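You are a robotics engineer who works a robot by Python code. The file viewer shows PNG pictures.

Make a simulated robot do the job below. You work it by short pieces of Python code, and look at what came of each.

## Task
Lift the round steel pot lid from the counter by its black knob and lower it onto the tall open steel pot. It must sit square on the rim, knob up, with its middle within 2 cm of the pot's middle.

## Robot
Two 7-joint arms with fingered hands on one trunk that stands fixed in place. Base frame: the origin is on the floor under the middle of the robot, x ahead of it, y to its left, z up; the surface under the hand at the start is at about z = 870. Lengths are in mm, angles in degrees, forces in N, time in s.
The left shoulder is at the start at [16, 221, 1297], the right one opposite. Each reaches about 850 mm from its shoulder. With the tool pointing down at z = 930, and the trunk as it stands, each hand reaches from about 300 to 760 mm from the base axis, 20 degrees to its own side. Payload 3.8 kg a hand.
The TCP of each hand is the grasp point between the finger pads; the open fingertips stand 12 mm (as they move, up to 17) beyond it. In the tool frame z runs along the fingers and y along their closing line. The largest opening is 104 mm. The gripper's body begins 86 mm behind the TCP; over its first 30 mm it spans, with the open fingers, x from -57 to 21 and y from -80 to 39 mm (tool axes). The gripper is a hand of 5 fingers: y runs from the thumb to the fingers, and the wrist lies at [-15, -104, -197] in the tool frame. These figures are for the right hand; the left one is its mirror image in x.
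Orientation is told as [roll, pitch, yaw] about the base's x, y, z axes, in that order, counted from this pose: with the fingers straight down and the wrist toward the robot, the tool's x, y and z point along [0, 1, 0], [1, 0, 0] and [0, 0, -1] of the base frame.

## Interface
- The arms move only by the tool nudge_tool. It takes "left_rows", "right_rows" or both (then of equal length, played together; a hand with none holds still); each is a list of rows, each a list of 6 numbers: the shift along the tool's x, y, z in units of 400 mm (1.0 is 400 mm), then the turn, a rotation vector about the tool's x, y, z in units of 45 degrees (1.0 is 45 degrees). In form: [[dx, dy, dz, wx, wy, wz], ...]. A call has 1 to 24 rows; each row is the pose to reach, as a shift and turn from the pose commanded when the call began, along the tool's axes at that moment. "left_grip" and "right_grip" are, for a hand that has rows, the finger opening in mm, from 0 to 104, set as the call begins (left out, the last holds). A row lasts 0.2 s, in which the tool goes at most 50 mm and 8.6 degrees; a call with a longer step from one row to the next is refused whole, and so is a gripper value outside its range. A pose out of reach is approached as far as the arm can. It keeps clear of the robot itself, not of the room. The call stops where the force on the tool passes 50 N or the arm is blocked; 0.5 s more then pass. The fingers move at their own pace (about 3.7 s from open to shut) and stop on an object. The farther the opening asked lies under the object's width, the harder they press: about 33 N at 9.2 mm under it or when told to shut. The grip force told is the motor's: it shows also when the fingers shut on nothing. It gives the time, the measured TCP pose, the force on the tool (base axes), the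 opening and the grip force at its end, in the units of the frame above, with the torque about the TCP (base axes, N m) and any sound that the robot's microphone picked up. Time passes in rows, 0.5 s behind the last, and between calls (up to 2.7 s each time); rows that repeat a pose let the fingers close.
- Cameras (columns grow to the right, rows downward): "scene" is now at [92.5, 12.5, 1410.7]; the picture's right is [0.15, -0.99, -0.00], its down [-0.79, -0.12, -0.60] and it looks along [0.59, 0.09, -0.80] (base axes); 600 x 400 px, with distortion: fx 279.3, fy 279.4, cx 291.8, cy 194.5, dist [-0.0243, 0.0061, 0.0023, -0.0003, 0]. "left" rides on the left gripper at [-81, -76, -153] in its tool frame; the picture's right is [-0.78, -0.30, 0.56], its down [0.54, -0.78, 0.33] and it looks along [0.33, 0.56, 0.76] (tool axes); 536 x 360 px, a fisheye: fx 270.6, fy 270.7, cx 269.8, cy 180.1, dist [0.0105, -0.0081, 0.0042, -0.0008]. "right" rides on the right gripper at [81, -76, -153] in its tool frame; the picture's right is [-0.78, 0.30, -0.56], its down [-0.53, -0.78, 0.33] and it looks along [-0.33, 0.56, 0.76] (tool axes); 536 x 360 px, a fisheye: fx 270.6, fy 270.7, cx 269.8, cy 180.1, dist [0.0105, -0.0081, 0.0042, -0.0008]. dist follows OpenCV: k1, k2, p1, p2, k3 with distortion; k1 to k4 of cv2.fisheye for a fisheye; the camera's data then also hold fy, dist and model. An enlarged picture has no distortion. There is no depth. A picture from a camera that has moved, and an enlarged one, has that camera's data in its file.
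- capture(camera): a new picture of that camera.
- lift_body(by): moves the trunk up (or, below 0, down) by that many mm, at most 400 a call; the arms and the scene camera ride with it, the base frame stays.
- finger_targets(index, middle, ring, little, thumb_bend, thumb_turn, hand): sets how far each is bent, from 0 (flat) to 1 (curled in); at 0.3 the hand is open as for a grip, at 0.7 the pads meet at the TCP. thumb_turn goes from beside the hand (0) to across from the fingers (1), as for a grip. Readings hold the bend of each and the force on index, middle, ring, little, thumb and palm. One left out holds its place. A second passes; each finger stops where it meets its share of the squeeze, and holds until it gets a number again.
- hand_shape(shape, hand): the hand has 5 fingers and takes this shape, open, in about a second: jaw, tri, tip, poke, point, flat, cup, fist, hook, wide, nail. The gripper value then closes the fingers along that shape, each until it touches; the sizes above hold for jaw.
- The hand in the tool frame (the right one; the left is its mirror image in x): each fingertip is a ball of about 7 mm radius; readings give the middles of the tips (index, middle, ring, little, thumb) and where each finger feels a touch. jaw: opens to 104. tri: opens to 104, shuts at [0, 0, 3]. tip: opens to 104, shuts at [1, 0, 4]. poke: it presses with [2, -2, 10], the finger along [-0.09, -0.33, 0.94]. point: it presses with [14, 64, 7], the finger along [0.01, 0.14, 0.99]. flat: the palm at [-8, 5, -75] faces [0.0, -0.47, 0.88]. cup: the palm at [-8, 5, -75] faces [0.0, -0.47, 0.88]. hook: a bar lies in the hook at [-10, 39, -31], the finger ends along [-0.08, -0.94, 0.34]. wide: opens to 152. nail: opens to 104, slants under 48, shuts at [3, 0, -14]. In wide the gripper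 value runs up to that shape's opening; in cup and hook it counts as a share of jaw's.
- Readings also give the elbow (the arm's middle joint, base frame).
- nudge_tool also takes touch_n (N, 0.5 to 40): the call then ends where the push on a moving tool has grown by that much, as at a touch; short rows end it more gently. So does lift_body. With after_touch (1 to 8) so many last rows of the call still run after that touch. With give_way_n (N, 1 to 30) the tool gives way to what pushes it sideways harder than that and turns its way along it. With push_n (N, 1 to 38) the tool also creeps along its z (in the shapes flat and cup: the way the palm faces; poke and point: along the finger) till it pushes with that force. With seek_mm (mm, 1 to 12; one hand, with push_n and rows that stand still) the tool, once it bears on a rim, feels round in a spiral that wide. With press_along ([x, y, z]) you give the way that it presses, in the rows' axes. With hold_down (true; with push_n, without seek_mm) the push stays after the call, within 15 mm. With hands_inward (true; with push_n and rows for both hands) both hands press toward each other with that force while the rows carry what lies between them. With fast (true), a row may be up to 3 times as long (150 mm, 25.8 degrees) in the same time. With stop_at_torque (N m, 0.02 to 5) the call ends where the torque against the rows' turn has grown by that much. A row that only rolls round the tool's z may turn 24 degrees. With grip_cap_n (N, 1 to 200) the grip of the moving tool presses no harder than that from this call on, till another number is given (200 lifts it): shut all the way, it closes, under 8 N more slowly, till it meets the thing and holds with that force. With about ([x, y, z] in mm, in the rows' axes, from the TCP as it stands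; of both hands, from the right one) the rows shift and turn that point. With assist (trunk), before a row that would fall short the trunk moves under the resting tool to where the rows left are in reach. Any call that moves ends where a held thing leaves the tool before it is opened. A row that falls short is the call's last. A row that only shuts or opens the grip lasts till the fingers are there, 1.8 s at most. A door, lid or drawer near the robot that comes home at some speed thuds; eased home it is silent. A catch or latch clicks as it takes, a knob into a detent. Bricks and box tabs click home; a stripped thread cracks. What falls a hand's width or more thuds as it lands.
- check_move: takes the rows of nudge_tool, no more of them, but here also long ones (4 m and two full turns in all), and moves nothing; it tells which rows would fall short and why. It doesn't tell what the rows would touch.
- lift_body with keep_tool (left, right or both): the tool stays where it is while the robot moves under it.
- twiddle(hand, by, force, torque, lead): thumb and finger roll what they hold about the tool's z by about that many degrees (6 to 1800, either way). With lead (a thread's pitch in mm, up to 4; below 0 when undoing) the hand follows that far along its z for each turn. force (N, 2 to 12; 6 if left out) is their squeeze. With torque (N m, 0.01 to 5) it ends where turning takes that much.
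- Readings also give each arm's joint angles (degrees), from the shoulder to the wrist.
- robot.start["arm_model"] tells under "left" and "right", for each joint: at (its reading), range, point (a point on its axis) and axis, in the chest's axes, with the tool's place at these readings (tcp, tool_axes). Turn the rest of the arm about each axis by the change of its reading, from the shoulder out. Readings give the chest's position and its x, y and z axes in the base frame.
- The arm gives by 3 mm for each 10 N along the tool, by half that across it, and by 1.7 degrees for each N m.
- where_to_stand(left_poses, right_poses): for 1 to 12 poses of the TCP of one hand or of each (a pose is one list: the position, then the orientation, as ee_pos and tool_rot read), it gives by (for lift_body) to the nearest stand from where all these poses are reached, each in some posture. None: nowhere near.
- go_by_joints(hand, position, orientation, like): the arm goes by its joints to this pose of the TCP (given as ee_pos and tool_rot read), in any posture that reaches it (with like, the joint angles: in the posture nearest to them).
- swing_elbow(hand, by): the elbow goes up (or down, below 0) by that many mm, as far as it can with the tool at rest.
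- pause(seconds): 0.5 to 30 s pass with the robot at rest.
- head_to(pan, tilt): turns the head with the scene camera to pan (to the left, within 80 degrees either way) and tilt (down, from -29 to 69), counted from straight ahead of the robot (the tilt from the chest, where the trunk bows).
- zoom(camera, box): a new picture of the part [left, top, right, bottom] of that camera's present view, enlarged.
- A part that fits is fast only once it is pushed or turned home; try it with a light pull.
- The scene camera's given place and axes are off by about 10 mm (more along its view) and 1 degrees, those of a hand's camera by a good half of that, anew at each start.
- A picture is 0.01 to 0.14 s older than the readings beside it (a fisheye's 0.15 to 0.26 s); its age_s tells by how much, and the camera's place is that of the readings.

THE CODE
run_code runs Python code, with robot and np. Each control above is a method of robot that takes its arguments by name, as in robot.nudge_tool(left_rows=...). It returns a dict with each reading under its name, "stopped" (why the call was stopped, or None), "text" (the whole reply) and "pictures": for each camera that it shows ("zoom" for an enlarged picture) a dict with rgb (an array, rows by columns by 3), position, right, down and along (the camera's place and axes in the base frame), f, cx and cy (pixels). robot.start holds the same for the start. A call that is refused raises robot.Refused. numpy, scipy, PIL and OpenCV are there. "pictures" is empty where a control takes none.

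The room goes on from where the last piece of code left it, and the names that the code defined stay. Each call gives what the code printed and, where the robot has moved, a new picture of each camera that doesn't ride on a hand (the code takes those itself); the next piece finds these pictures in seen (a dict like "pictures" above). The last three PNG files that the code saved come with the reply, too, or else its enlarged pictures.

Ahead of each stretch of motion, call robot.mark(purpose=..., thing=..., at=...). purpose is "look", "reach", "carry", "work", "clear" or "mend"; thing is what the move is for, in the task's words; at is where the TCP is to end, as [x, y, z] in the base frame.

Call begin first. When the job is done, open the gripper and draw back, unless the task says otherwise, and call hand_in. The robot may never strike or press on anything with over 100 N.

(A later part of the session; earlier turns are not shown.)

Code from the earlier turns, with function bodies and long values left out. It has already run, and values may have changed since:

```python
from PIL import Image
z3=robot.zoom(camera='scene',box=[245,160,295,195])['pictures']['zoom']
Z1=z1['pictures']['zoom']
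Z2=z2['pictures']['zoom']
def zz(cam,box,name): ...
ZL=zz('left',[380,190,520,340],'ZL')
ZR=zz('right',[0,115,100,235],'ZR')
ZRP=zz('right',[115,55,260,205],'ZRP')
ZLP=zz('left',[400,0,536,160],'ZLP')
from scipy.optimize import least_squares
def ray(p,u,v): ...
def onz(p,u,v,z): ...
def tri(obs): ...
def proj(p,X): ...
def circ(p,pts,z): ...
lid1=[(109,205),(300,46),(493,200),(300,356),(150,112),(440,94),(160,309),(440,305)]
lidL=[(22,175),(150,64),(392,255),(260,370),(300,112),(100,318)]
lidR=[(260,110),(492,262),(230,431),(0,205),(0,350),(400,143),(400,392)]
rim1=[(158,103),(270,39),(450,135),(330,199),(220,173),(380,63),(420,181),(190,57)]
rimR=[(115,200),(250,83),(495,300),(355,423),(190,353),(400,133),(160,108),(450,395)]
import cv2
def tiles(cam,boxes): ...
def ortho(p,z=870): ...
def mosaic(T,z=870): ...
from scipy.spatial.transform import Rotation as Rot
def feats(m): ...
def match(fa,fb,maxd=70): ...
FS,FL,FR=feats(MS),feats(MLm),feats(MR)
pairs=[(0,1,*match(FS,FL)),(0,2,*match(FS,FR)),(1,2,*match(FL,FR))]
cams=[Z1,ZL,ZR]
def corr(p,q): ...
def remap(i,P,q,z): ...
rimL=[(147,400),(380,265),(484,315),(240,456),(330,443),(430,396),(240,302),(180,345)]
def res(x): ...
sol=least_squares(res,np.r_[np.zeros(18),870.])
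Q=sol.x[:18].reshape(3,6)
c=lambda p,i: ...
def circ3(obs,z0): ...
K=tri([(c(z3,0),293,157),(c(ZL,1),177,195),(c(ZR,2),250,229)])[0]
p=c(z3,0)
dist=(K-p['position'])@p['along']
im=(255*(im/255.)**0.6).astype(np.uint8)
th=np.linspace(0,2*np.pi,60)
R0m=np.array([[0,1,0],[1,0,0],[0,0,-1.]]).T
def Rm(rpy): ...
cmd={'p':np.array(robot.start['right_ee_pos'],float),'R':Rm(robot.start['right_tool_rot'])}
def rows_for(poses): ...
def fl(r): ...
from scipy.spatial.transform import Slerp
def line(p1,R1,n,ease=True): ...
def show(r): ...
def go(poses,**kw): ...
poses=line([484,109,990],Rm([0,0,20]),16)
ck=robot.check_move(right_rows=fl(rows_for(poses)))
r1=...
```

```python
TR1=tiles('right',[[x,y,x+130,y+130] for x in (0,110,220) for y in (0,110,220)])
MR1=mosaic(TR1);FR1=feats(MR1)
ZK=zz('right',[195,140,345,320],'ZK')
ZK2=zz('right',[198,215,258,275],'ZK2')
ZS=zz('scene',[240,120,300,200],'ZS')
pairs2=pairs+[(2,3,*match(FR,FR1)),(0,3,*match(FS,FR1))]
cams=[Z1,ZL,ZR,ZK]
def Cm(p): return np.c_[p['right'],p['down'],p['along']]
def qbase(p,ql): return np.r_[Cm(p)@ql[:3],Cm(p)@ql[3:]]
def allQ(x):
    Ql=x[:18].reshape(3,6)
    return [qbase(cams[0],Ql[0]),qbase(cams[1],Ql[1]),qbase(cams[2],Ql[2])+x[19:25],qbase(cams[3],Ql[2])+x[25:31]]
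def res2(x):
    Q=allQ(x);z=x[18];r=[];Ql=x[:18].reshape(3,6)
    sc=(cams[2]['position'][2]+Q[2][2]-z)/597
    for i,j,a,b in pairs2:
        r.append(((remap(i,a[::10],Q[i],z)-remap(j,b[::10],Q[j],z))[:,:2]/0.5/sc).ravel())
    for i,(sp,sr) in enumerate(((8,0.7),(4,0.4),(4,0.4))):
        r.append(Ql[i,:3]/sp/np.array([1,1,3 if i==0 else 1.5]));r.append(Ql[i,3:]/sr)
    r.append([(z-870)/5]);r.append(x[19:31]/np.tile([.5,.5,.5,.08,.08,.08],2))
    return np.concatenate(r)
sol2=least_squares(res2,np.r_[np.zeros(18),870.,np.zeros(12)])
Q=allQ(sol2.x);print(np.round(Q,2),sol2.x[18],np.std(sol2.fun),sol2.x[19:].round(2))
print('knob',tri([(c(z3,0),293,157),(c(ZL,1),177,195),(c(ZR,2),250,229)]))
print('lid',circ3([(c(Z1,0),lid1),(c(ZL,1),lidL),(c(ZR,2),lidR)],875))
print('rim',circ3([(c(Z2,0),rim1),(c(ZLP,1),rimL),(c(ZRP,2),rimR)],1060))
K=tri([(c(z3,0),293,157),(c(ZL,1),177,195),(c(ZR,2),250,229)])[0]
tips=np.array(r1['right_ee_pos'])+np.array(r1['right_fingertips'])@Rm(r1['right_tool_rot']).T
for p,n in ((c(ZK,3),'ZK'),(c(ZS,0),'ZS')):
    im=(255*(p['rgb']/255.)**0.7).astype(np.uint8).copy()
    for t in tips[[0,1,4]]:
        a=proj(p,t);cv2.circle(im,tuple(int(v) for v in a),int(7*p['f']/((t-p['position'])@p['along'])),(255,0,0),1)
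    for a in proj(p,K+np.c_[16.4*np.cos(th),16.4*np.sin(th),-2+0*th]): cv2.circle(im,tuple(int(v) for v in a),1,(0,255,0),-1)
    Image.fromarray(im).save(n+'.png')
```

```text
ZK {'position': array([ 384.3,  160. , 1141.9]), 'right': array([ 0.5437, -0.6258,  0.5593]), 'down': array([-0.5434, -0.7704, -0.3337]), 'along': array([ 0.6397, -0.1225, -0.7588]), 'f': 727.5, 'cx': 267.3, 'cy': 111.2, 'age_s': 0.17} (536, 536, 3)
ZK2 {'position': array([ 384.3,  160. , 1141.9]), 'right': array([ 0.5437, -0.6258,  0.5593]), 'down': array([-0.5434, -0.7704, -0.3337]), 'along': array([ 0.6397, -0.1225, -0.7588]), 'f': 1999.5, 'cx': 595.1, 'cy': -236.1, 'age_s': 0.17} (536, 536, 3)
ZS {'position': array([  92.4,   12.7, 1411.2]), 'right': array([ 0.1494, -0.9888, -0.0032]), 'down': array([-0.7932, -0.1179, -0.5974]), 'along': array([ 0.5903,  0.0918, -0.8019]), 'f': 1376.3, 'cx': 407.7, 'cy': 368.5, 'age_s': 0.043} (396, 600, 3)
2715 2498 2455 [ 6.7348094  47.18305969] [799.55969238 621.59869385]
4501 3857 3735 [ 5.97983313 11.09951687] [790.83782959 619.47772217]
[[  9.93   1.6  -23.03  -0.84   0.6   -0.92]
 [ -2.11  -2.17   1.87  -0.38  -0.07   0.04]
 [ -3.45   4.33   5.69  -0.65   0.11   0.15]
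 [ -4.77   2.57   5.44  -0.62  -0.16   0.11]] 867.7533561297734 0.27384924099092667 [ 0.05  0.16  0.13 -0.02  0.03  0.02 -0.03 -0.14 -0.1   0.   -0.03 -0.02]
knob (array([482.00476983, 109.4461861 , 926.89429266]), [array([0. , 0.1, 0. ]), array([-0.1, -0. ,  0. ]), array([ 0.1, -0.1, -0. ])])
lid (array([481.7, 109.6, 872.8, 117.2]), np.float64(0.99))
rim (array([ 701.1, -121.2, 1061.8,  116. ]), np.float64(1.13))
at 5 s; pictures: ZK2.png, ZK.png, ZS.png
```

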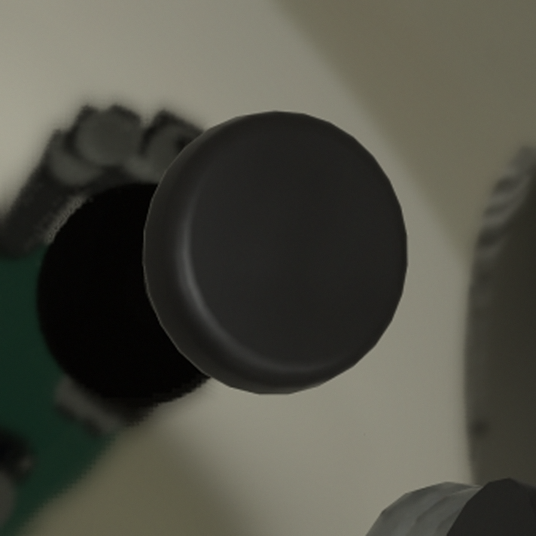

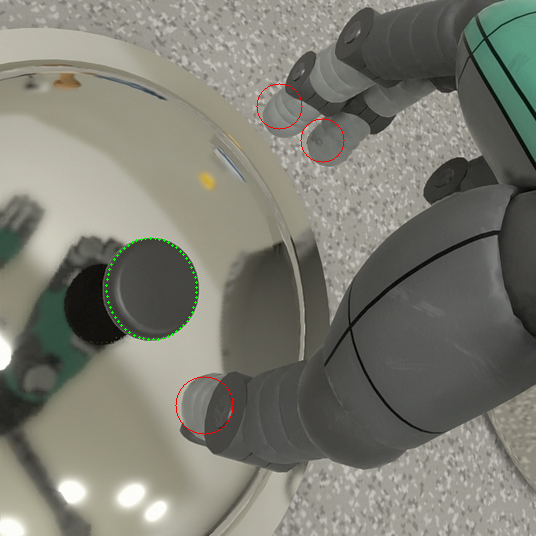

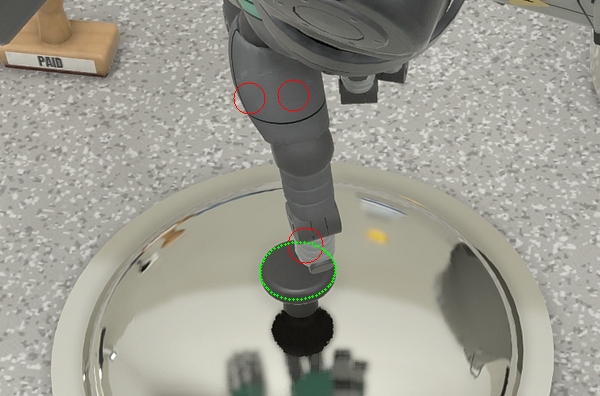

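```python
robot.mark(purpose='reach',thing='black knob of the pot lid',at=[482,111,921])
r2=go(line([482.2,111,921],Rm([0,0,20]),6),right_grip=54)
if r2['stopped'] is None and np.linalg.norm(r2['right_wrist_force'])<4:
    r3=go([(cmd['p'],cmd['R'])]*2,right_grip=0,grip_cap_n=25)
ZG=zz('right',[215,170,345,300],'ZG')
ZGL=zz('left',[380,190,520,340],'ZGL')
ZGS=zz('scene',[210,140,330,245],'ZGS')
```

```text
stopped None t 6.2
right_ee_pos [482.4, 112.9, 920.6]
right_tool_rot [-0.1, -0.3, 20.0]
right_wrist_force [0.0, 0.2, 0.1]
right_ft_torque [0.0, 0.01, -0.05]
right_gripper_width 53.9
right_finger_force 0.0
right_shape tri
right_bend [0.49, 0.49, 0.95, 0.96, 0.49, 1.0]
right_finger forces [0.0, 0.1, 0.1, 0.0, 0.0, 0.0]
right_fingertips [[9.4, 33.4, 3.7], [-9.5, 33.7, 3.6], [-24.7, -7.2, -55.4], [-36.3, -8.6, -61.9], [-0.3, -34.4, 4.1]]
right_joint angles [63.6, 10.2, -87.6, 83.9, -149.8, 64.9, -116.7]
right_elbow [275.4, -242.7, 1160.8]
right joints allow a turn about the tool's z of [70.0, -40.0]
chest position [-22.8, 0.2, 1297.5]
stopped None t 9.5
right_ee_pos [481.9, 111.3, 921.5]
right_tool_rot [-0.1, -0.1, 20.0]
right_wrist_force [-0.5, -0.2, 0.1]
right_mean force [-0.04, -0.03, -0.19]
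right_ft_torque [0.02, 0.0, -0.02]
right_gripper_width 17.6
right_finger_force 17.9
right_shape tri
right_bend [0.65, 0.7, 1.0, 1.0, 0.62, 1.0]
right_finger forces [17.2, 5.5, 0.1, 0.0, 14.7, 0.0]
right_fingertips [[8.1, 15.3, 2.7], [-10.3, 9.0, 1.9], [-25.2, -5.8, -65.2], [-37.1, -5.7, -69.8], [0.3, -18.0, 2.3]]
right_touch [[5.9, 15.9, 0.8], [-7.7, 12.6, -5.0], None, None, [-0.3, -14.5, -4.2]]
right_joint angles [63.6, 10.3, -87.5, 84.2, -149.8, 65.1, -116.6]
right_elbow [275.4, -242.7, 1160.8]
right joints allow a turn about the tool's z of [70.0, -40.0]
chest position [-22.7, 0.3, 1297.5]
ZG {'position': array([ 382.5,  161.3, 1073.8]), 'right': array([ 0.5424, -0.6279,  0.5581]), 'down': array([-0.5451, -0.7686, -0.335 ]), 'along': array([ 0.6393, -0.1225, -0.7591]), 'f': 1020.7, 'cx': 224.1, 'cy': 38.9, 'age_s': 0.181} (536, 536, 3)
ZGL {'position': array([ 476.6,  149.9, 1381.8]), 'right': array([-0.2955, -0.7761, -0.5572]), 'down': array([-0.7778,  0.534 , -0.3314]), 'along': array([ 0.5548,  0.3356, -0.7613]), 'f': 452.2, 'cx': -195.0, 'cy': 25.6, 'age_s': 0.222} (536, 536, 3)
ZGS {'position': array([  92.8,   12.7, 1410.4]), 'right': array([ 0.1494, -0.9888, -0.0032]), 'down': array([-0.7936, -0.1179, -0.597 ]), 'along': array([ 0.5899,  0.0917, -0.8023]), 'f': 1050.2, 'cx': 382.2, 'cy': 205.9, 'age_s': 0.02} (396, 600, 3)
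at 10 s; pictures: scene, ZG.png, ZGL.png, ZGS.png
```

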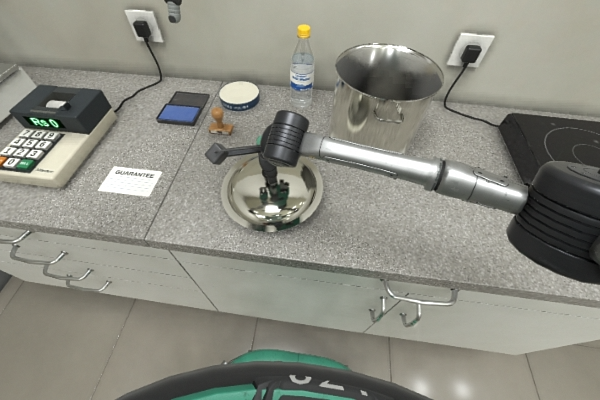

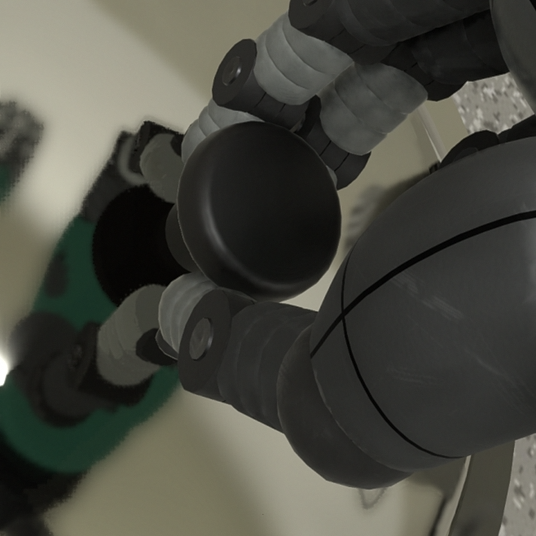

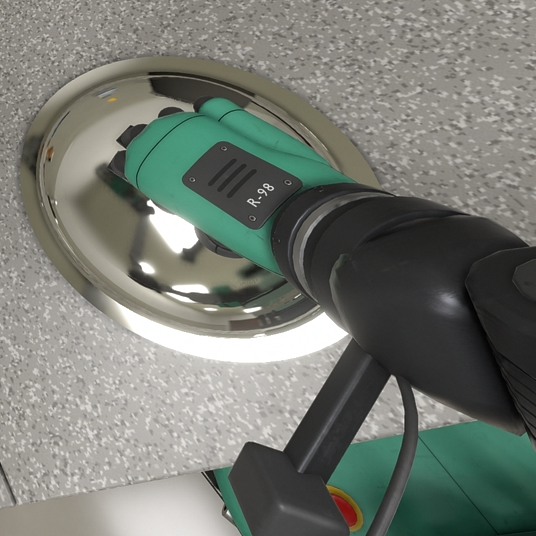

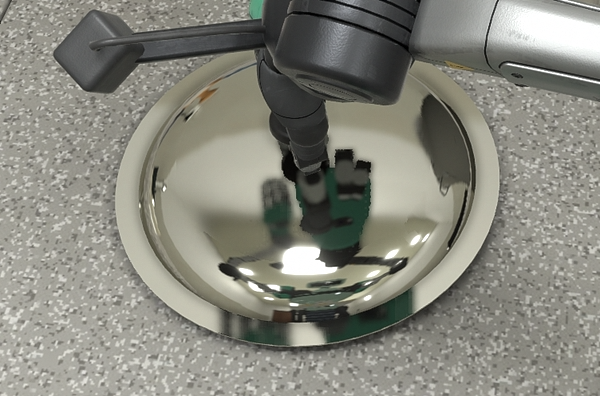

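```python
from scipy.ndimage import map_coordinates,gaussian_filter,gaussian_filter1d
Ql=sol2.x[:18].reshape(3,6)
def cc(p,cam): return corr(p,qbase(p,Ql[{'scene':0,'left':1,'right':2}[cam]]))
def cpts(q,t,dr=0):
    R=Rot.from_rotvec(np.radians([q[3],q[4],0])).as_matrix()
    return np.array(q[:3])+np.stack([(q[5]+dr)*np.cos(t),(q[5]+dr)*np.sin(t),0*(t+dr)],-1)@R.T
def cres(q,obs):
    R=Rot.from_rotvec(np.radians([q[3],q[4],0])).as_matrix();n=R[:,2];out=[]
    for p,pts in obs:
        pts=np.array(pts,float)
        d=p['along']+np.outer((pts[:,0]-p['cx'])/p['f'],p['right'])+np.outer((pts[:,1]-p['cy'])/p['f'],p['down'])
        X=p['position']+d*(((q[:3]-p['position'])@n)/(d@n))[:,None]
        out.append(np.linalg.norm(X-q[:3],axis=1)-q[5])
    return np.concatenate(out)
def cfit(obs,q0,fixr=None):
    if fixr: 
        r=least_squares(lambda q:cres(np.r_[q,fixr],obs),np.array(q0[:5],float),loss='cauchy',f_scale=0.5);return np.r_[r.x,fixr],np.median(abs(r.fun))
    r=least_squares(cres,np.array(q0,float),args=(obs,),loss='cauchy',f_scale=0.5);return r.x,np.median(abs(r.fun))
def edges(p,q,w):
    t=np.linspace(0,2*np.pi,720,endpoint=False);dr=np.arange(-w,w+.01,0.2)
    uv=proj(p,cpts(q,t[:,None],dr[None,:]))
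    g=p['rgb'].astype(float).mean(2)
    I=map_coordinates(g,[uv[...,1],uv[...,0]],order=1,cval=np.nan)
    G=np.abs(gaussian_filter1d(gaussian_filter1d(I,5,axis=0,mode='wrap'),2,axis=1,order=1))
    ok=np.where(~np.isnan(G).any(1))[0][::5]
    k=G[ok].argmax(1)
    return uv[ok,k]
def autofit(ps,q,fixr=None,ws=(3,2,1.4)):
    for w in ws:
        obs=[(p,edges(p,q,w)) for p in ps];obs=[o for o in obs if len(o[1])]
        q,e=cfit(obs,q,fixr)
    return q,e
def draw(p,qs,name):
    im=p['rgb'].copy()
    for q,col in zip(qs,((255,0,0),(0,255,0),(0,255,255))):
        for a in proj(p,cpts(q,np.linspace(0,2*np.pi,90))): 
            if abs(a).max()<5000: cv2.circle(im,tuple(int(round(v)) for v in a),1,col,-1)
    Image.fromarray(im).save(name+'.png')
np.set_printoptions(precision=2,suppress=True)
qL0,e=autofit([cc(Z1,'scene'),cc(ZL,'left'),cc(ZR,'right')],[481.7,109.6,872.8,0,0,117.2]);print('lid0',qL0,e)
qP,e=autofit([cc(Z2,'scene'),cc(ZLP,'left'),cc(ZRP,'right')],[701.1,-121.2,1061.8,0,0,116.5],ws=(2,1.4));print('pot',qP,e)
ZGR=zz('right',[90,90,330,350],'ZGR')
ps=[cc(ZGS,'scene'),cc(ZGL,'left'),cc(ZGR,'right')]
q,e=cfit([(ps[0],[(115,200),(499,190),(305,347),(220,54),(440,70)]),(ps[1],[(20,168),(150,56),(255,363),(100,313),(375,177)])],qL0,qL0[5]);print(q,e)
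qL1,e=autofit(ps,q,qL0[5]);print(qL1,e)
for p,n in zip(ps,('a','b','c')): draw(p,[qL1],n)
```

```text
lid0 [482.13 109.62 873.54  -0.17  -0.09 117.11] 0.1103640851101062
pot [ 701.05 -121.09 1062.05    0.08   -0.13  114.95] 0.37042938610889564
ZGR {'position': array([ 382.5,  161.3, 1073.8]), 'right': array([ 0.54, -0.63,  0.56]), 'down': array([-0.55, -0.77, -0.34]), 'along': array([ 0.64, -0.12, -0.76]), 'f': 415.0, 'cx': 407.4, 'cy': 169.6, 'age_s': 0.181} (536, 536, 3)
[485.65 107.37 879.57  -1.91  -2.09 117.11] 0.16927032647341633
[486.2  107.7  879.01  -2.68  -1.63 117.11] 0.23797095506509436
at 10 s; pictures: a.png, b.png, c.png
```

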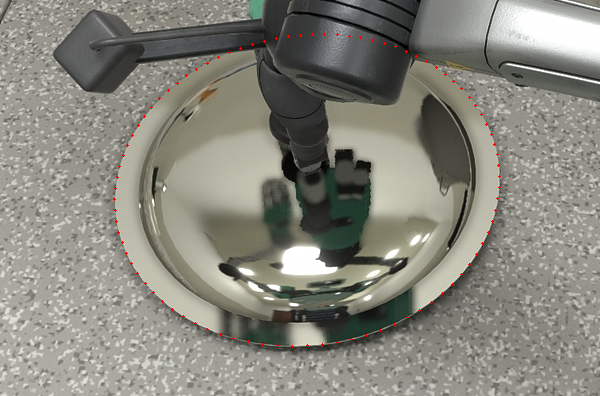

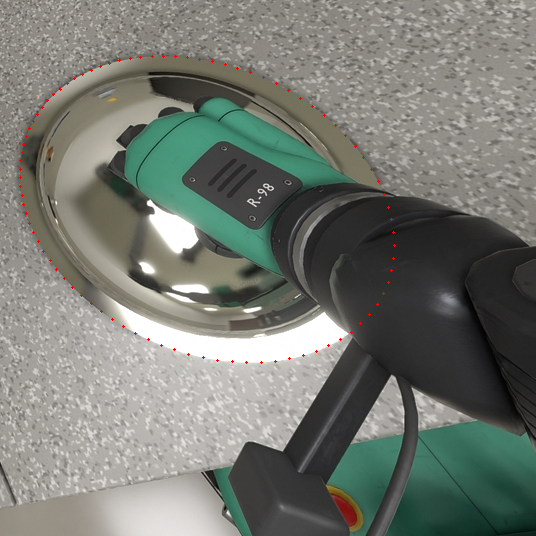

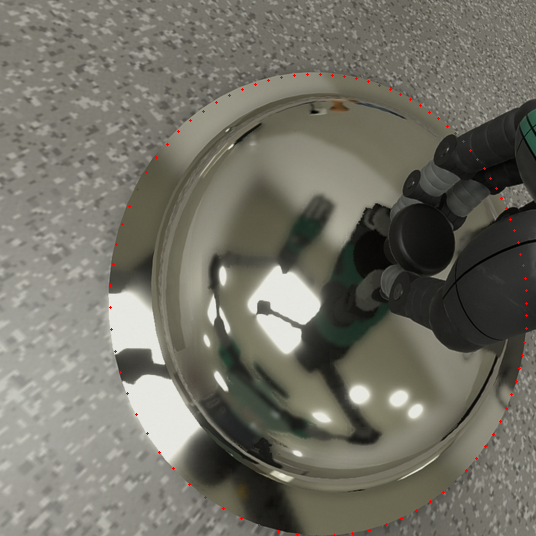

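```python
def bez(P,n,R1=None):
    t=(1-np.cos(np.pi*np.arange(1,n+1)/n))/2
    P=[cmd['p']]+[np.array(p,float) for p in P]
    sl=Slerp([0,1],Rot.from_matrix([cmd['R'],cmd['R'] if R1 is None else R1]))
    out=[]
    for a in t:
        B=list(P)
        while len(B)>1: B=[(1-a)*B[i]+a*B[i+1] for i in range(len(B)-1)]
        out.append((B[0],sl(min(a,1)).as_matrix()))
    return out
poses=bez([[482,111,1110],[512,76,1155]],12,Rm([0,0,17]))
ck=robot.check_move(right_rows=fl(rows_for(poses)));print(ck['text'])
if 'every row' in ck['text']:
    robot.mark(purpose='carry',thing='pot lid',at=[701,-119,1108])
    r4=go(poses)
    A=zz('right',[70,90,370,360],'a')
    Lx=robot.capture(camera='left')['pictures']['left']
    Image.fromarray(Lx['rgb']).resize((1072,720),Image.LANCZOS).save('b.png')
```

```text
every row is in reach
right fingertips at the last pose, as now bent (base frame): [[524.0, 89.0, 1152.0], [524.0, 71.0, 1153.0], [515.0, 52.0, 1220.0], [517.0, 40.0, 1225.0], [495.0, 72.0, 1153.0]]
stopped None t 12.6
right_ee_pos [511.8, 77.8, 1155.4]
right_tool_rot [0.1, 0.0, 17.3]
right_wrist_force [0.2, 0.4, -2.0]
right_ft_torque [0.0, 0.03, 0.01]
right_gripper_width 15.3
right_finger_force 24.5
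right_shape tri
right_bend [0.65, 0.7, 1.0, 1.0, 0.62, 1.0]
right_finger forces [24.5, 9.0, 0.1, 0.0, 24.6, 0.0]
right_fingertips [[9.6, 14.2, 2.9], [-8.5, 7.5, 3.3], [-25.0, -4.0, -66.1], [-37.0, -5.8, -71.4], [0.0, -16.3, 2.1]]
right_touch [[8.1, 16.4, 0.4], [-7.5, 12.2, -3.4], None, None, [-0.5, -14.8, -2.7]]
right_joint angles [82.9, 14.3, -71.6, 91.4, -128.6, 85.0, -125.7]
right_elbow [306.0, -265.6, 1262.4]
right joints allow a turn about the tool's z of [90.0, -40.0]
chest position [-22.7, 0.2, 1297.6]
a {'position': array([ 415.8,  131.3, 1307.1]), 'right': array([ 0.51, -0.65,  0.55]), 'down': array([-0.58, -0.74, -0.33]), 'along': array([ 0.63, -0.15, -0.76]), 'f': 337.7, 'cx': 380.3, 'cy': 168.9, 'age_s': 0.159} (536, 536, 3)
at 13 s; pictures: scene, a.png, b.png
```

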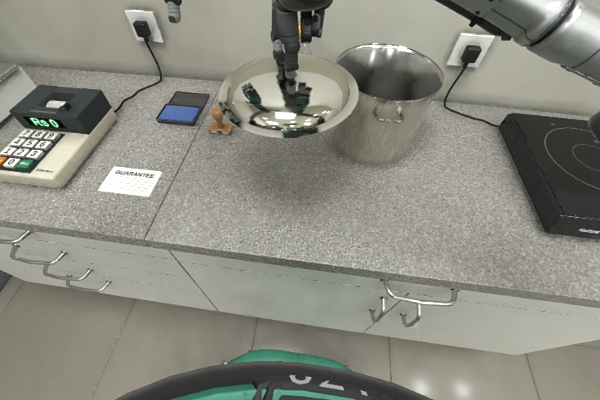

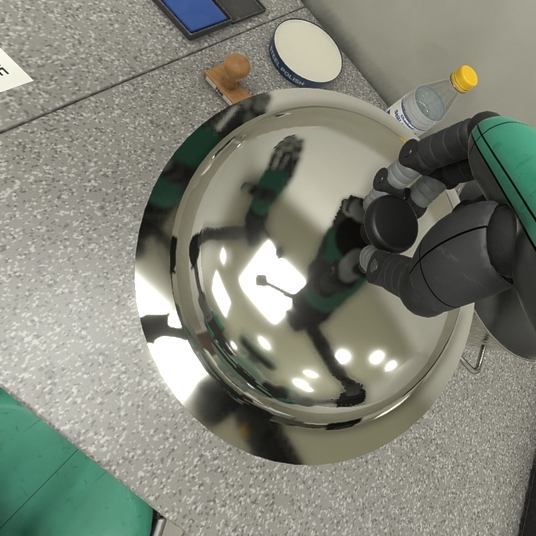

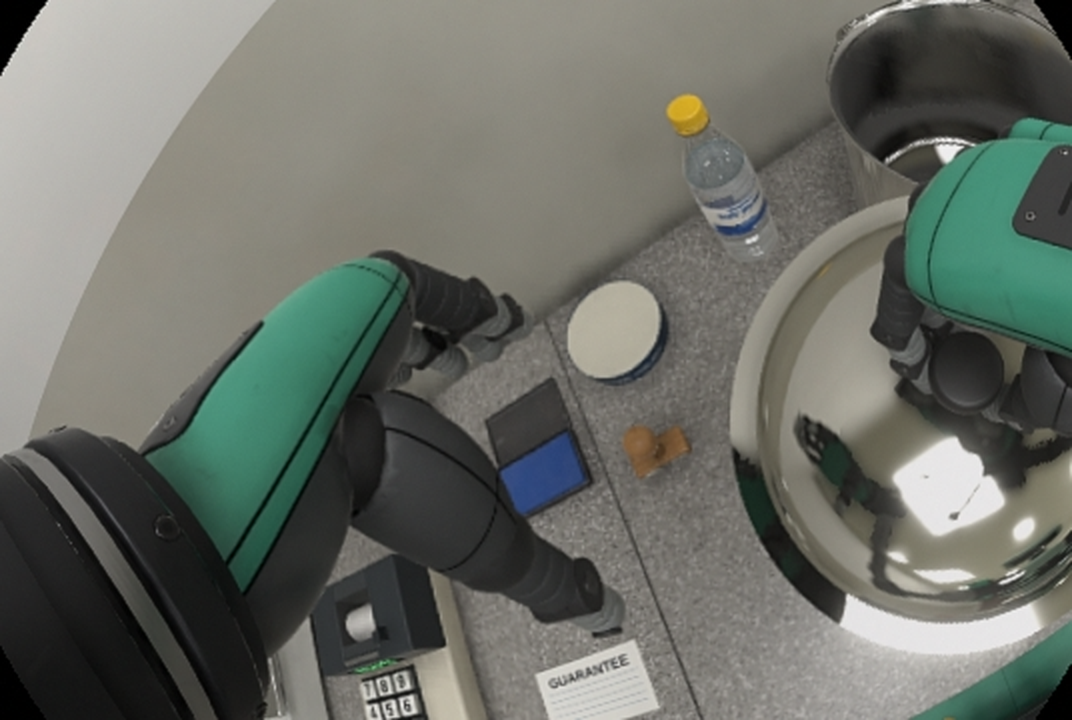

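```python
B=zz('left',[355,90,536,335],'b');C=zz('scene',[205,40,372,150],'c')
ps=[cc(A,'right'),cc(B,'left'),cc(C,'scene')]
q0=qL1.copy();q0[:3]+=np.array(r4['right_ee_pos'])-r3['right_ee_pos']
q,e=cfit([(ps[0],[(135,272),(300,88),(303,465),(472,320),(200,424),(440,394),(180,148),(380,110)])],q0,qL0[5]);print(q,e)
q,e=autofit(ps[:1],q,qL0[5]);print(q,e)
qL2,e=autofit(ps,q,qL0[5]);print(qL2,e)
for p in ps: print(autofit([p],qL2,qL0[5]))
for p,n in zip(ps,('a','b','c')): draw(p,[qL2],n)
```

```text
b {'position': array([ 476.7,  149.8, 1381.8]), 'right': array([-0.3 , -0.78, -0.56]), 'down': array([-0.78,  0.53, -0.33]), 'along': array([ 0.55,  0.34, -0.76]), 'f': 199.9, 'cx': 107.1, 'cy': 107.1, 'age_s': 0.233} (536, 536, 3)
c {'position': array([  92.8,   12.7, 1410.5]), 'right': array([ 0.15, -0.99, -0.  ]), 'down': array([-0.79, -0.12, -0.6 ]), 'along': array([ 0.59,  0.09, -0.8 ]), 'f': 987.4, 'cx': 311.6, 'cy': 553.1, 'age_s': 0.031} (396, 600, 3)
[ 515.56   74.73 1112.35   -2.19   -1.77  117.11] 0.10405271287527285
[ 515.99   75.7  1112.85   -2.45   -0.99  117.11] 0.1748801243882454
[ 515.63   73.99 1113.53   -2.27   -0.83  117.11] 0.35846805229328993
(array([ 515.99,   75.67, 1112.84,   -2.43,   -0.96,  117.11]), np.float64(0.14191117114151552))
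(array([ 514.37,   72.77, 1113.44,   -0.2 ,   -2.26,  117.11]), np.float64(0.206363782155222))
(array([ 515.45,   73.8 , 1113.68,   -2.31,   -0.77,  117.11]), np.float64(0.10016014884035229))
at 13 s; pictures: a.png, b.png, c.png
```

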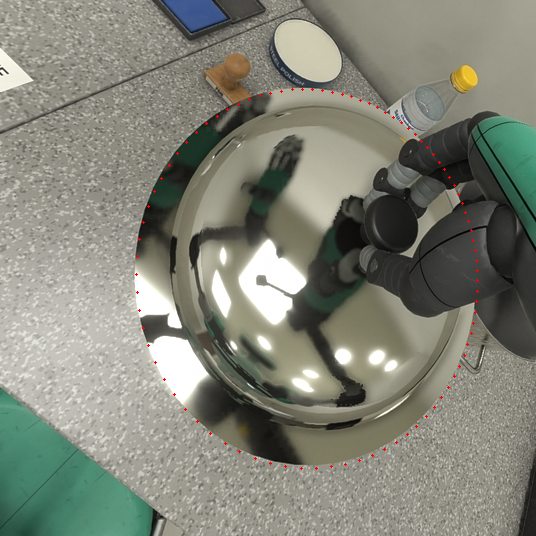

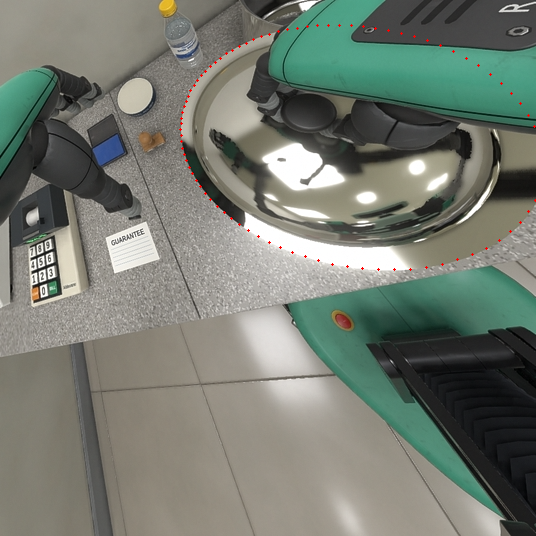

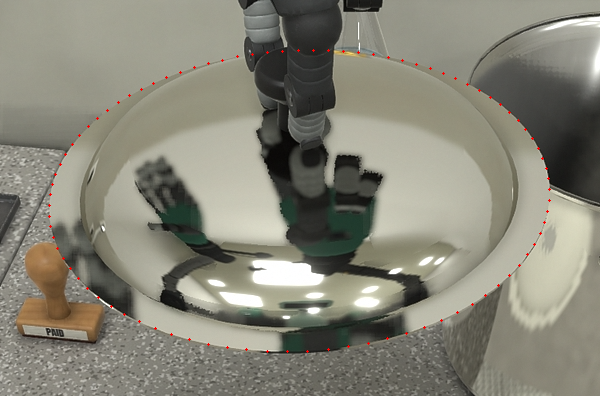

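```python
Rt=Rm(r4['right_tool_rot']);pt=np.array(r4['right_ee_pos'])
off=Rt.T@(np.array([515.6,74.2,1113.4])-pt)
Rn=Rot.from_euler('z',-12,degrees=True).as_matrix()@Rot.from_rotvec(np.radians([2.25,0.8,0])).as_matrix()@Rt
pn=qP[:3]+[0,0,25]-Rn@off;print(off,pn)
poses=bez([[620,-35,1160],pn],11,Rn)
ck=robot.check_move(right_rows=fl(rows_for(poses+[(pn-[0,0,30],Rn)])));print(ck['text'])
if 'every row' in ck['text']:
    robot.mark(purpose='carry',thing='pot lid',at=[float(v) for v in np.round(pn-[0,0,24])])
    r5=go(poses)
    A=zz('right',[70,90,370,360],'a');B=zz('left',[400,0,536,160],'b');C=zz('scene',[315,10,470,125],'c')
    ps=[cc(A,'right'),cc(B,'left'),cc(C,'scene')]
    q0=np.r_[np.array(r5['right_ee_pos'])+Rm(r5['right_tool_rot'])@off,0,0,qL0[5]];print(q0)
    qL3,e=autofit(ps,q0,qL0[5]);print(qL3,e)
    for p in ps: print(autofit([p],qL3,qL0[5]))
    for p,n in zip(ps,('a','b','c')): draw(p,[qL3,qP],n)
```

```text
[-4.64  2.56 41.99] [ 698.32 -118.52 1129.21]
every row is in reach
right fingertips at the last pose, as now bent (base frame): [[711.0, -106.0, 1097.0], [707.0, -125.0, 1096.0], [697.0, -145.0, 1164.0], [696.0, -158.0, 1169.0], [681.0, -119.0, 1098.0]]
stopped None t 15.2
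right_ee_pos [699.2, -117.4, 1129.5]
right_tool_rot [2.6, 0.4, 5.1]
right_wrist_force [-0.7, -0.2, -3.1]
right_ft_torque [-0.03, 0.0, -0.01]
right_gripper_width 16.5
right_finger_force 25.2
right_shape tri
right_bend [0.65, 0.7, 1.0, 1.0, 0.61, 1.0]
right_finger forces [25.8, 12.5, 0.1, 0.0, 23.2, 0.0]
right_fingertips [[7.8, 14.8, 3.1], [-10.7, 7.2, 2.2], [-25.0, -4.0, -66.1], [-37.0, -5.8, -71.4], [1.6, -15.4, 2.2]]
right_touch [[6.2, 16.3, 0.3], [-9.2, 11.0, 0.2], None, None, [1.5, -15.6, -3.9]]
right_joint angles [84.0, 18.0, -67.2, 50.6, -122.0, 66.8, -153.5]
right_elbow [301.8, -282.7, 1272.9]
right joints allow a turn about the tool's z of [50.0, -10.0]
chest position [-22.6, 0.1, 1298.0]
a {'position': array([ 617.3,  -51.6, 1284.9]), 'right': array([ 0.37, -0.77,  0.52]), 'down': array([-0.73, -0.59, -0.35]), 'along': array([ 0.58, -0.25, -0.78]), 'f': 337.7, 'cx': 380.3, 'cy': 168.9, 'age_s': 0.169} (536, 536, 3)
b {'position': array([ 476.8,  149.7, 1381.7]), 'right': array([-0.3 , -0.78, -0.56]), 'down': array([-0.78,  0.53, -0.33]), 'along': array([ 0.55,  0.34, -0.76]), 'f': 259.7, 'cx': -21.1, 'cy': 556.7, 'age_s': 0.242} (536, 536, 3)
c {'position': array([  92.9,   12.6, 1410.9]), 'right': array([ 0.15, -0.99, -0.  ]), 'down': array([-0.79, -0.12, -0.6 ]), 'along': array([ 0.59,  0.09, -0.8 ]), 'f': 928.3, 'cx': -41.0, 'cy': 627.3, 'age_s': 0.041} (396, 600, 3)
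[ 701.7  -119.92 1087.32    0.      0.    117.11]
[ 701.26 -120.58 1087.34   -1.35    0.21  117.11] 0.4524694737172652
(array([ 702.1 , -120.23, 1087.32,   -1.1 ,    0.53,  117.11]), np.float64(0.011983924387259037))
(array([ 699.41, -119.44, 1088.76,   -1.34,    0.2 ,  117.11]), np.float64(0.10328799588950943))
(array([ 701.53, -121.  , 1087.23,   -1.29,    0.13,  117.11]), np.float64(0.16517356644941827))
at 15 s; pictures: scene, a.png, b.png, c.png
```

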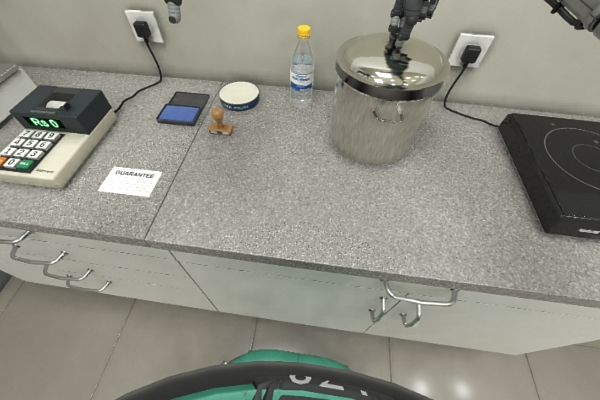

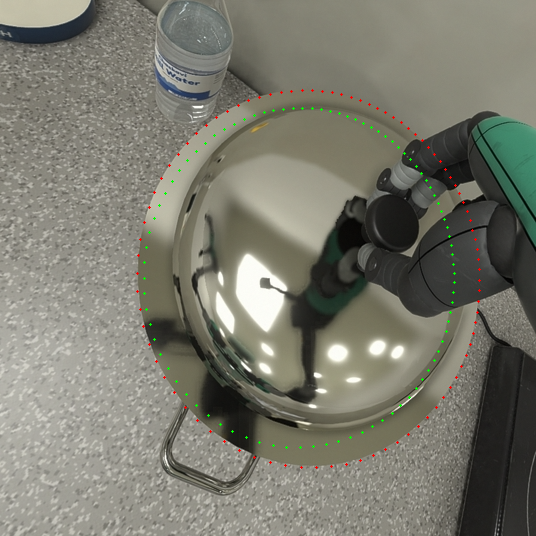

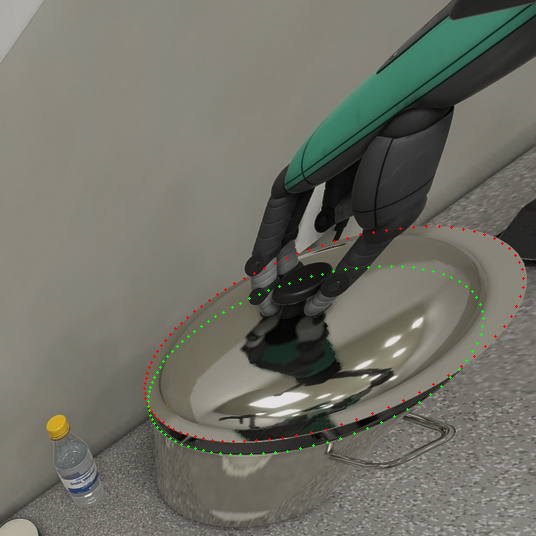

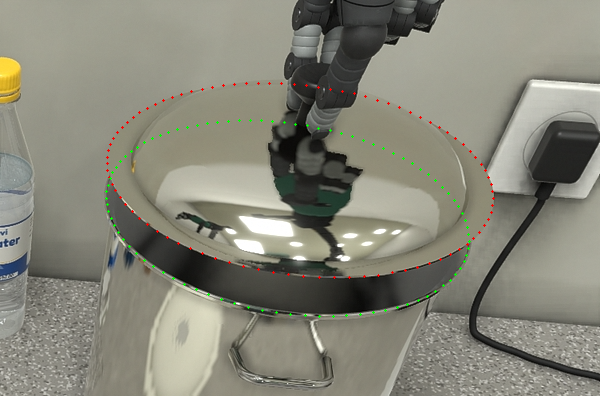

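```python
dR=Rot.from_rotvec(np.radians([1.25,-0.3,0])).as_matrix()
lc=cmd['p']+cmd['R']@off
Rn=dR@cmd['R'];tgt=lc+[-0.2,-0.4,0]-Rn@off
poses=line(tgt-[0,0,18],Rn,4,ease=False)+[(tgt-[0,0,d],Rn) for d in (20.5,22.5,24,25.5,27,28.5,30)]
r6=go(poses,touch_n=3.5)
A=zz('right',[70,90,370,360],'a');B=zz('left',[400,0,536,160],'b');C=zz('scene',[315,10,470,125],'c')
ps=[cc(A,'right'),cc(B,'left'),cc(C,'scene')]
q0=np.r_[np.array(r6['right_ee_pos'])+Rm(r6['right_tool_rot'])@off,0,0,qL0[5]];print(q0)
qL4,e=autofit(ps,q0,qL0[5]);print(qL4,e)
for p in ps: print(autofit([p],qL4,qL0[5]))
for p,n in zip(ps,('a','b','c')): draw(p,[qL4],n)
```

```text
stopped stopped in row 9 (right hand): the force on the tool changed by as much as was asked; the commanded pose now lies on the row's line, as far along as the tool got t 17.5
right_ee_pos [697.7, -118.2, 1107.4]
right_tool_rot [3.3, 0.1, 5.2]
right_wrist_force [0.7, 0.6, 0.3]
right_ft_torque [-0.12, 0.1, 0.01]
right_gripper_width 16.5
right_finger_force 25.2
right_shape tri
right_bend [0.65, 0.7, 1.0, 1.0, 0.62, 1.0]
right_finger forces [23.3, 16.0, 0.1, 0.1, 27.1, 0.0]
right_fingertips [[8.0, 14.1, 3.4], [-10.5, 8.7, 2.1], [-25.0, -4.0, -66.1], [-37.0, -5.8, -71.4], [-0.5, -16.2, 2.2]]
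right_touch [[7.9, 15.7, -1.9], [-10.5, 8.8, 2.2], None, None, [-0.2, -15.1, -2.9]]
right_joint angles [81.7, 19.1, -67.7, 52.1, -122.3, 64.4, -152.4]
right_elbow [296.9, -291.3, 1260.9]
right joints allow a turn about the tool's z of [50.0, -10.0]
chest position [-22.8, 0.2, 1298.0]
a {'position': array([ 615.2,  -54.6, 1263.5]), 'right': array([ 0.37, -0.78,  0.51]), 'down': array([-0.73, -0.58, -0.36]), 'along': array([ 0.58, -0.24, -0.78]), 'f': 337.7, 'cx': 380.3, 'cy': 168.9, 'age_s': 0.18} (536, 536, 3)
b {'position': array([ 476.6,  149.8, 1381.7]), 'right': array([-0.3 , -0.78, -0.56]), 'down': array([-0.78,  0.53, -0.33]), 'along': array([ 0.55,  0.34, -0.76]), 'f': 259.7, 'cx': -21.1, 'cy': 556.7, 'age_s': 0.254} (536, 536, 3)
c {'position': array([  92.7,   12.7, 1410.9]), 'right': array([ 0.15, -0.99, -0.  ]), 'down': array([-0.79, -0.12, -0.6 ]), 'along': array([ 0.59,  0.09, -0.8 ]), 'f': 928.3, 'cx': -41.0, 'cy': 627.3, 'age_s': 0.019} (396, 600, 3)
[ 700.37 -120.18 1065.21    0.      0.    117.11]
[ 700.82 -120.79 1065.67    0.03    0.04  117.11] 0.19445632045964345
(array([ 700.92, -120.56, 1065.33,    0.03,   -0.02,  117.11]), np.float64(0.024108944040683866))
(array([ 700.48, -120.62, 1066.05,    0.11,    0.06,  117.11]), np.float64(0.15935405852498263))
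(array([ 701.02, -120.96, 1065.2 ,   -0.06,   -0.35,  117.11]), np.float64(0.19876549536508747))
at 17 s; pictures: scene, a.png, b.png, c.png
```

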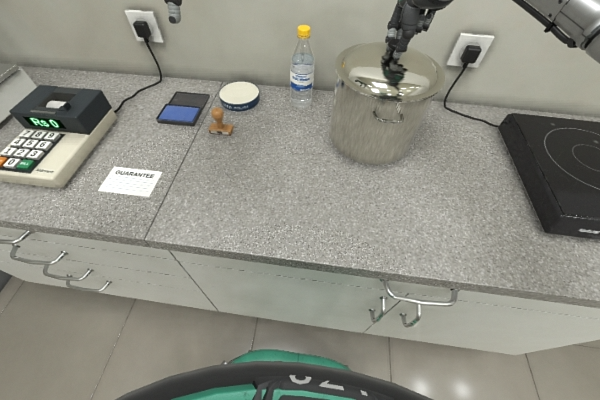

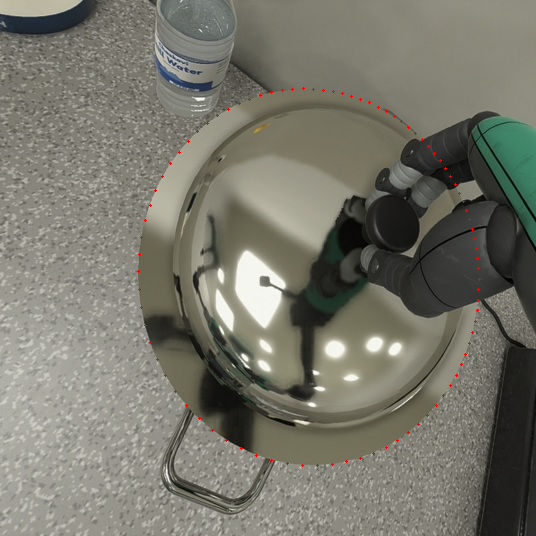

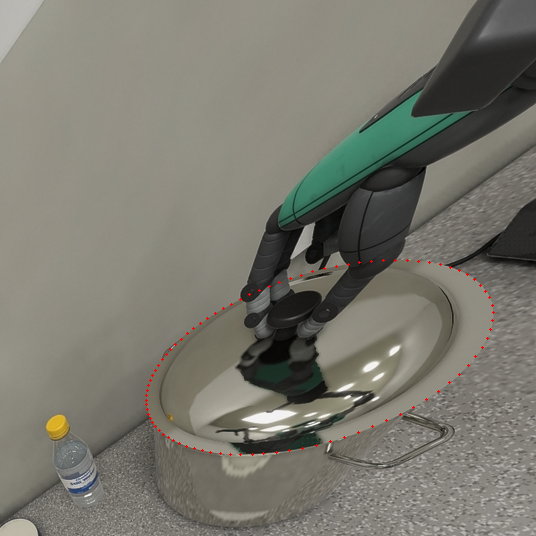

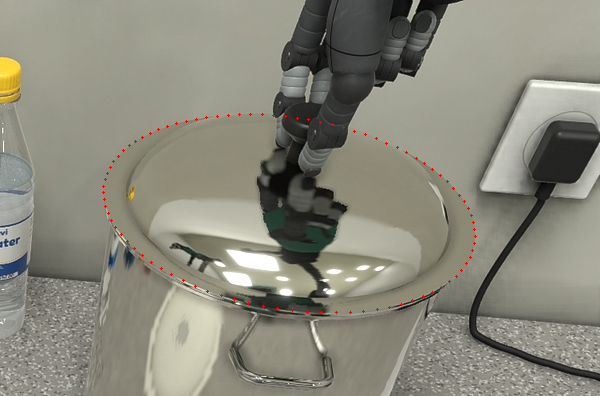

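```python
poses=bez([[698,-120,1230],[570,-190,1270]],9,Rm([0,0,0]))
ck=robot.check_move(right_rows=fl(rows_for(poses)));print(ck['text'])
robot.mark(purpose='clear',thing='pot lid',at=[570,-190,1270])
r7=go([(cmd['p'],cmd['R'])],right_grip=70)
if r7['stopped'] is None and r7['right_gripper_width']>52 and 'every row' in ck['text']:
    r8=go(poses,right_grip=104)
A=zz('right',[20,60,260,300],'a');B=zz('left',[400,0,536,160],'b');C=zz('scene',[315,30,460,175],'c')
ps=[cc(A,'right'),cc(B,'left'),cc(C,'scene')]
qL5,e=autofit(ps,qL4,qL0[5]);print(qL5,e,'pot',qP)
```

```text
every row is in reach
right fingertips at the last pose, as now bent (base frame): [[583.0, -183.0, 1266.0], [578.0, -202.0, 1267.0], [565.0, -217.0, 1334.0], [563.0, -229.0, 1339.0], [553.0, -193.0, 1267.0]]
stopped None t 19.2
right_ee_pos [697.4, -118.5, 1107.3]
right_tool_rot [3.8, -0.4, 5.1]
right_wrist_force [0.0, 0.8, -0.4]
right_mean force [-0.11, -0.05, 0.22]
right_ft_torque [0.03, -0.03, 0.04]
right_gripper_width 70.7
right_finger_force 0.0
right_shape tri
right_bend [0.43, 0.43, 0.96, 0.96, 0.42, 0.99]
right_finger forces [0.1, 0.1, 0.0, 0.0, 0.0, 0.0]
right_fingertips [[8.3, 41.9, 4.1], [-8.8, 41.5, 3.9], [-25.4, -6.8, -56.3], [-36.3, -7.7, -62.6], [0.3, -42.5, 3.0]]
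right_joint angles [81.3, 19.7, -67.5, 52.9, -122.3, 63.9, -152.1]
right_elbow [297.6, -293.3, 1260.2]
right joints allow a turn about the tool's z of [50.0, -10.0]
chest position [-23.1, 0.2, 1298.0]
stopped None t 21.6
right_ee_pos [569.2, -192.7, 1269.2]
right_tool_rot [0.4, -0.4, 0.1]
right_wrist_force [0.3, 0.3, -0.1]
right_ft_torque [-0.03, 0.06, -0.05]
right_gripper_width 102.7
right_finger_force 0.2
right_shape tri
right_bend [0.33, 0.3, 0.95, 0.96, 0.33, 0.97]
right_finger forces [0.1, 0.0, 0.0, 0.1, 0.0, 0.0]
right_fingertips [[7.8, 53.7, 3.8], [-9.1, 59.9, 4.2], [-25.4, -6.8, -56.3], [-36.3, -7.7, -62.6], [0.1, -59.8, 1.5]]
right_joint angles [91.7, 43.5, -62.4, 91.1, -115.5, 90.4, -138.8]
right_elbow [243.3, -400.6, 1314.8]
right joints allow a turn about the tool's z of [110.0, -30.0]
chest position [-22.9, 0.1, 1298.0]
a {'position': array([ 491.6, -111.2, 1421.5]), 'right': array([ 0.29, -0.78,  0.55]), 'down': array([-0.77, -0.53, -0.34]), 'along': array([ 0.56, -0.33, -0.76]), 'f': 376.2, 'cx': 549.5, 'cy': 268.1, 'age_s': 0.162} (536, 536, 3)
b {'position': array([ 476.6,  149.7, 1381.8]), 'right': array([-0.3 , -0.78, -0.56]), 'down': array([-0.78,  0.53, -0.33]), 'along': array([ 0.55,  0.34, -0.76]), 'f': 259.7, 'cx': -21.1, 'cy': 556.7, 'age_s': 0.236} (536, 536, 3)
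c {'position': array([  92.6,   12.6, 1411. ]), 'right': array([ 0.15, -0.99, -0.  ]), 'down': array([-0.79, -0.12, -0.6 ]), 'along': array([ 0.59,  0.09, -0.8 ]), 'f': 745.2, 'cx': 40.4, 'cy': 447.7, 'age_s': 0.034} (396, 600, 3)
[ 701.04 -120.31 1065.58   -0.05    0.07  117.11] 0.367806878743977 pot [ 701.05 -121.09 1062.05    0.08   -0.13  114.95]
at 22 s; pictures: scene, a.png, b.png, c.png
```

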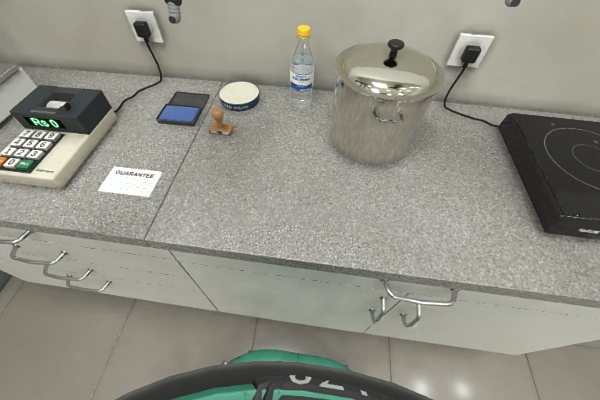

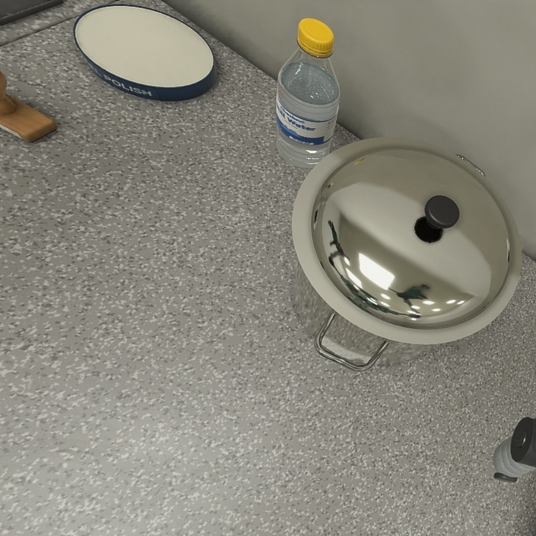

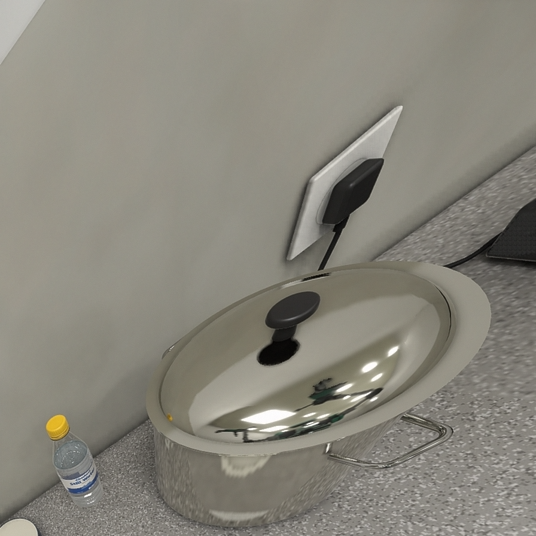

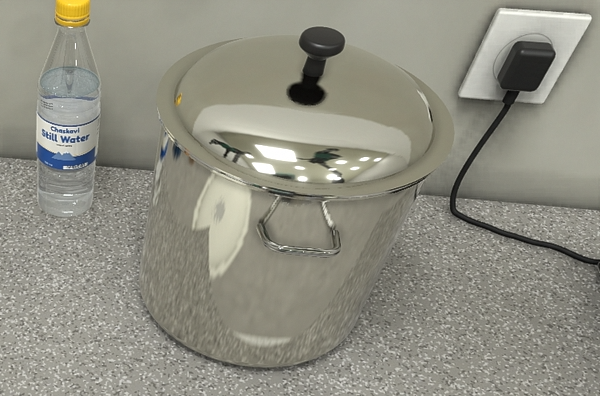

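Request:
hand_in()

```text
Handed in.
```

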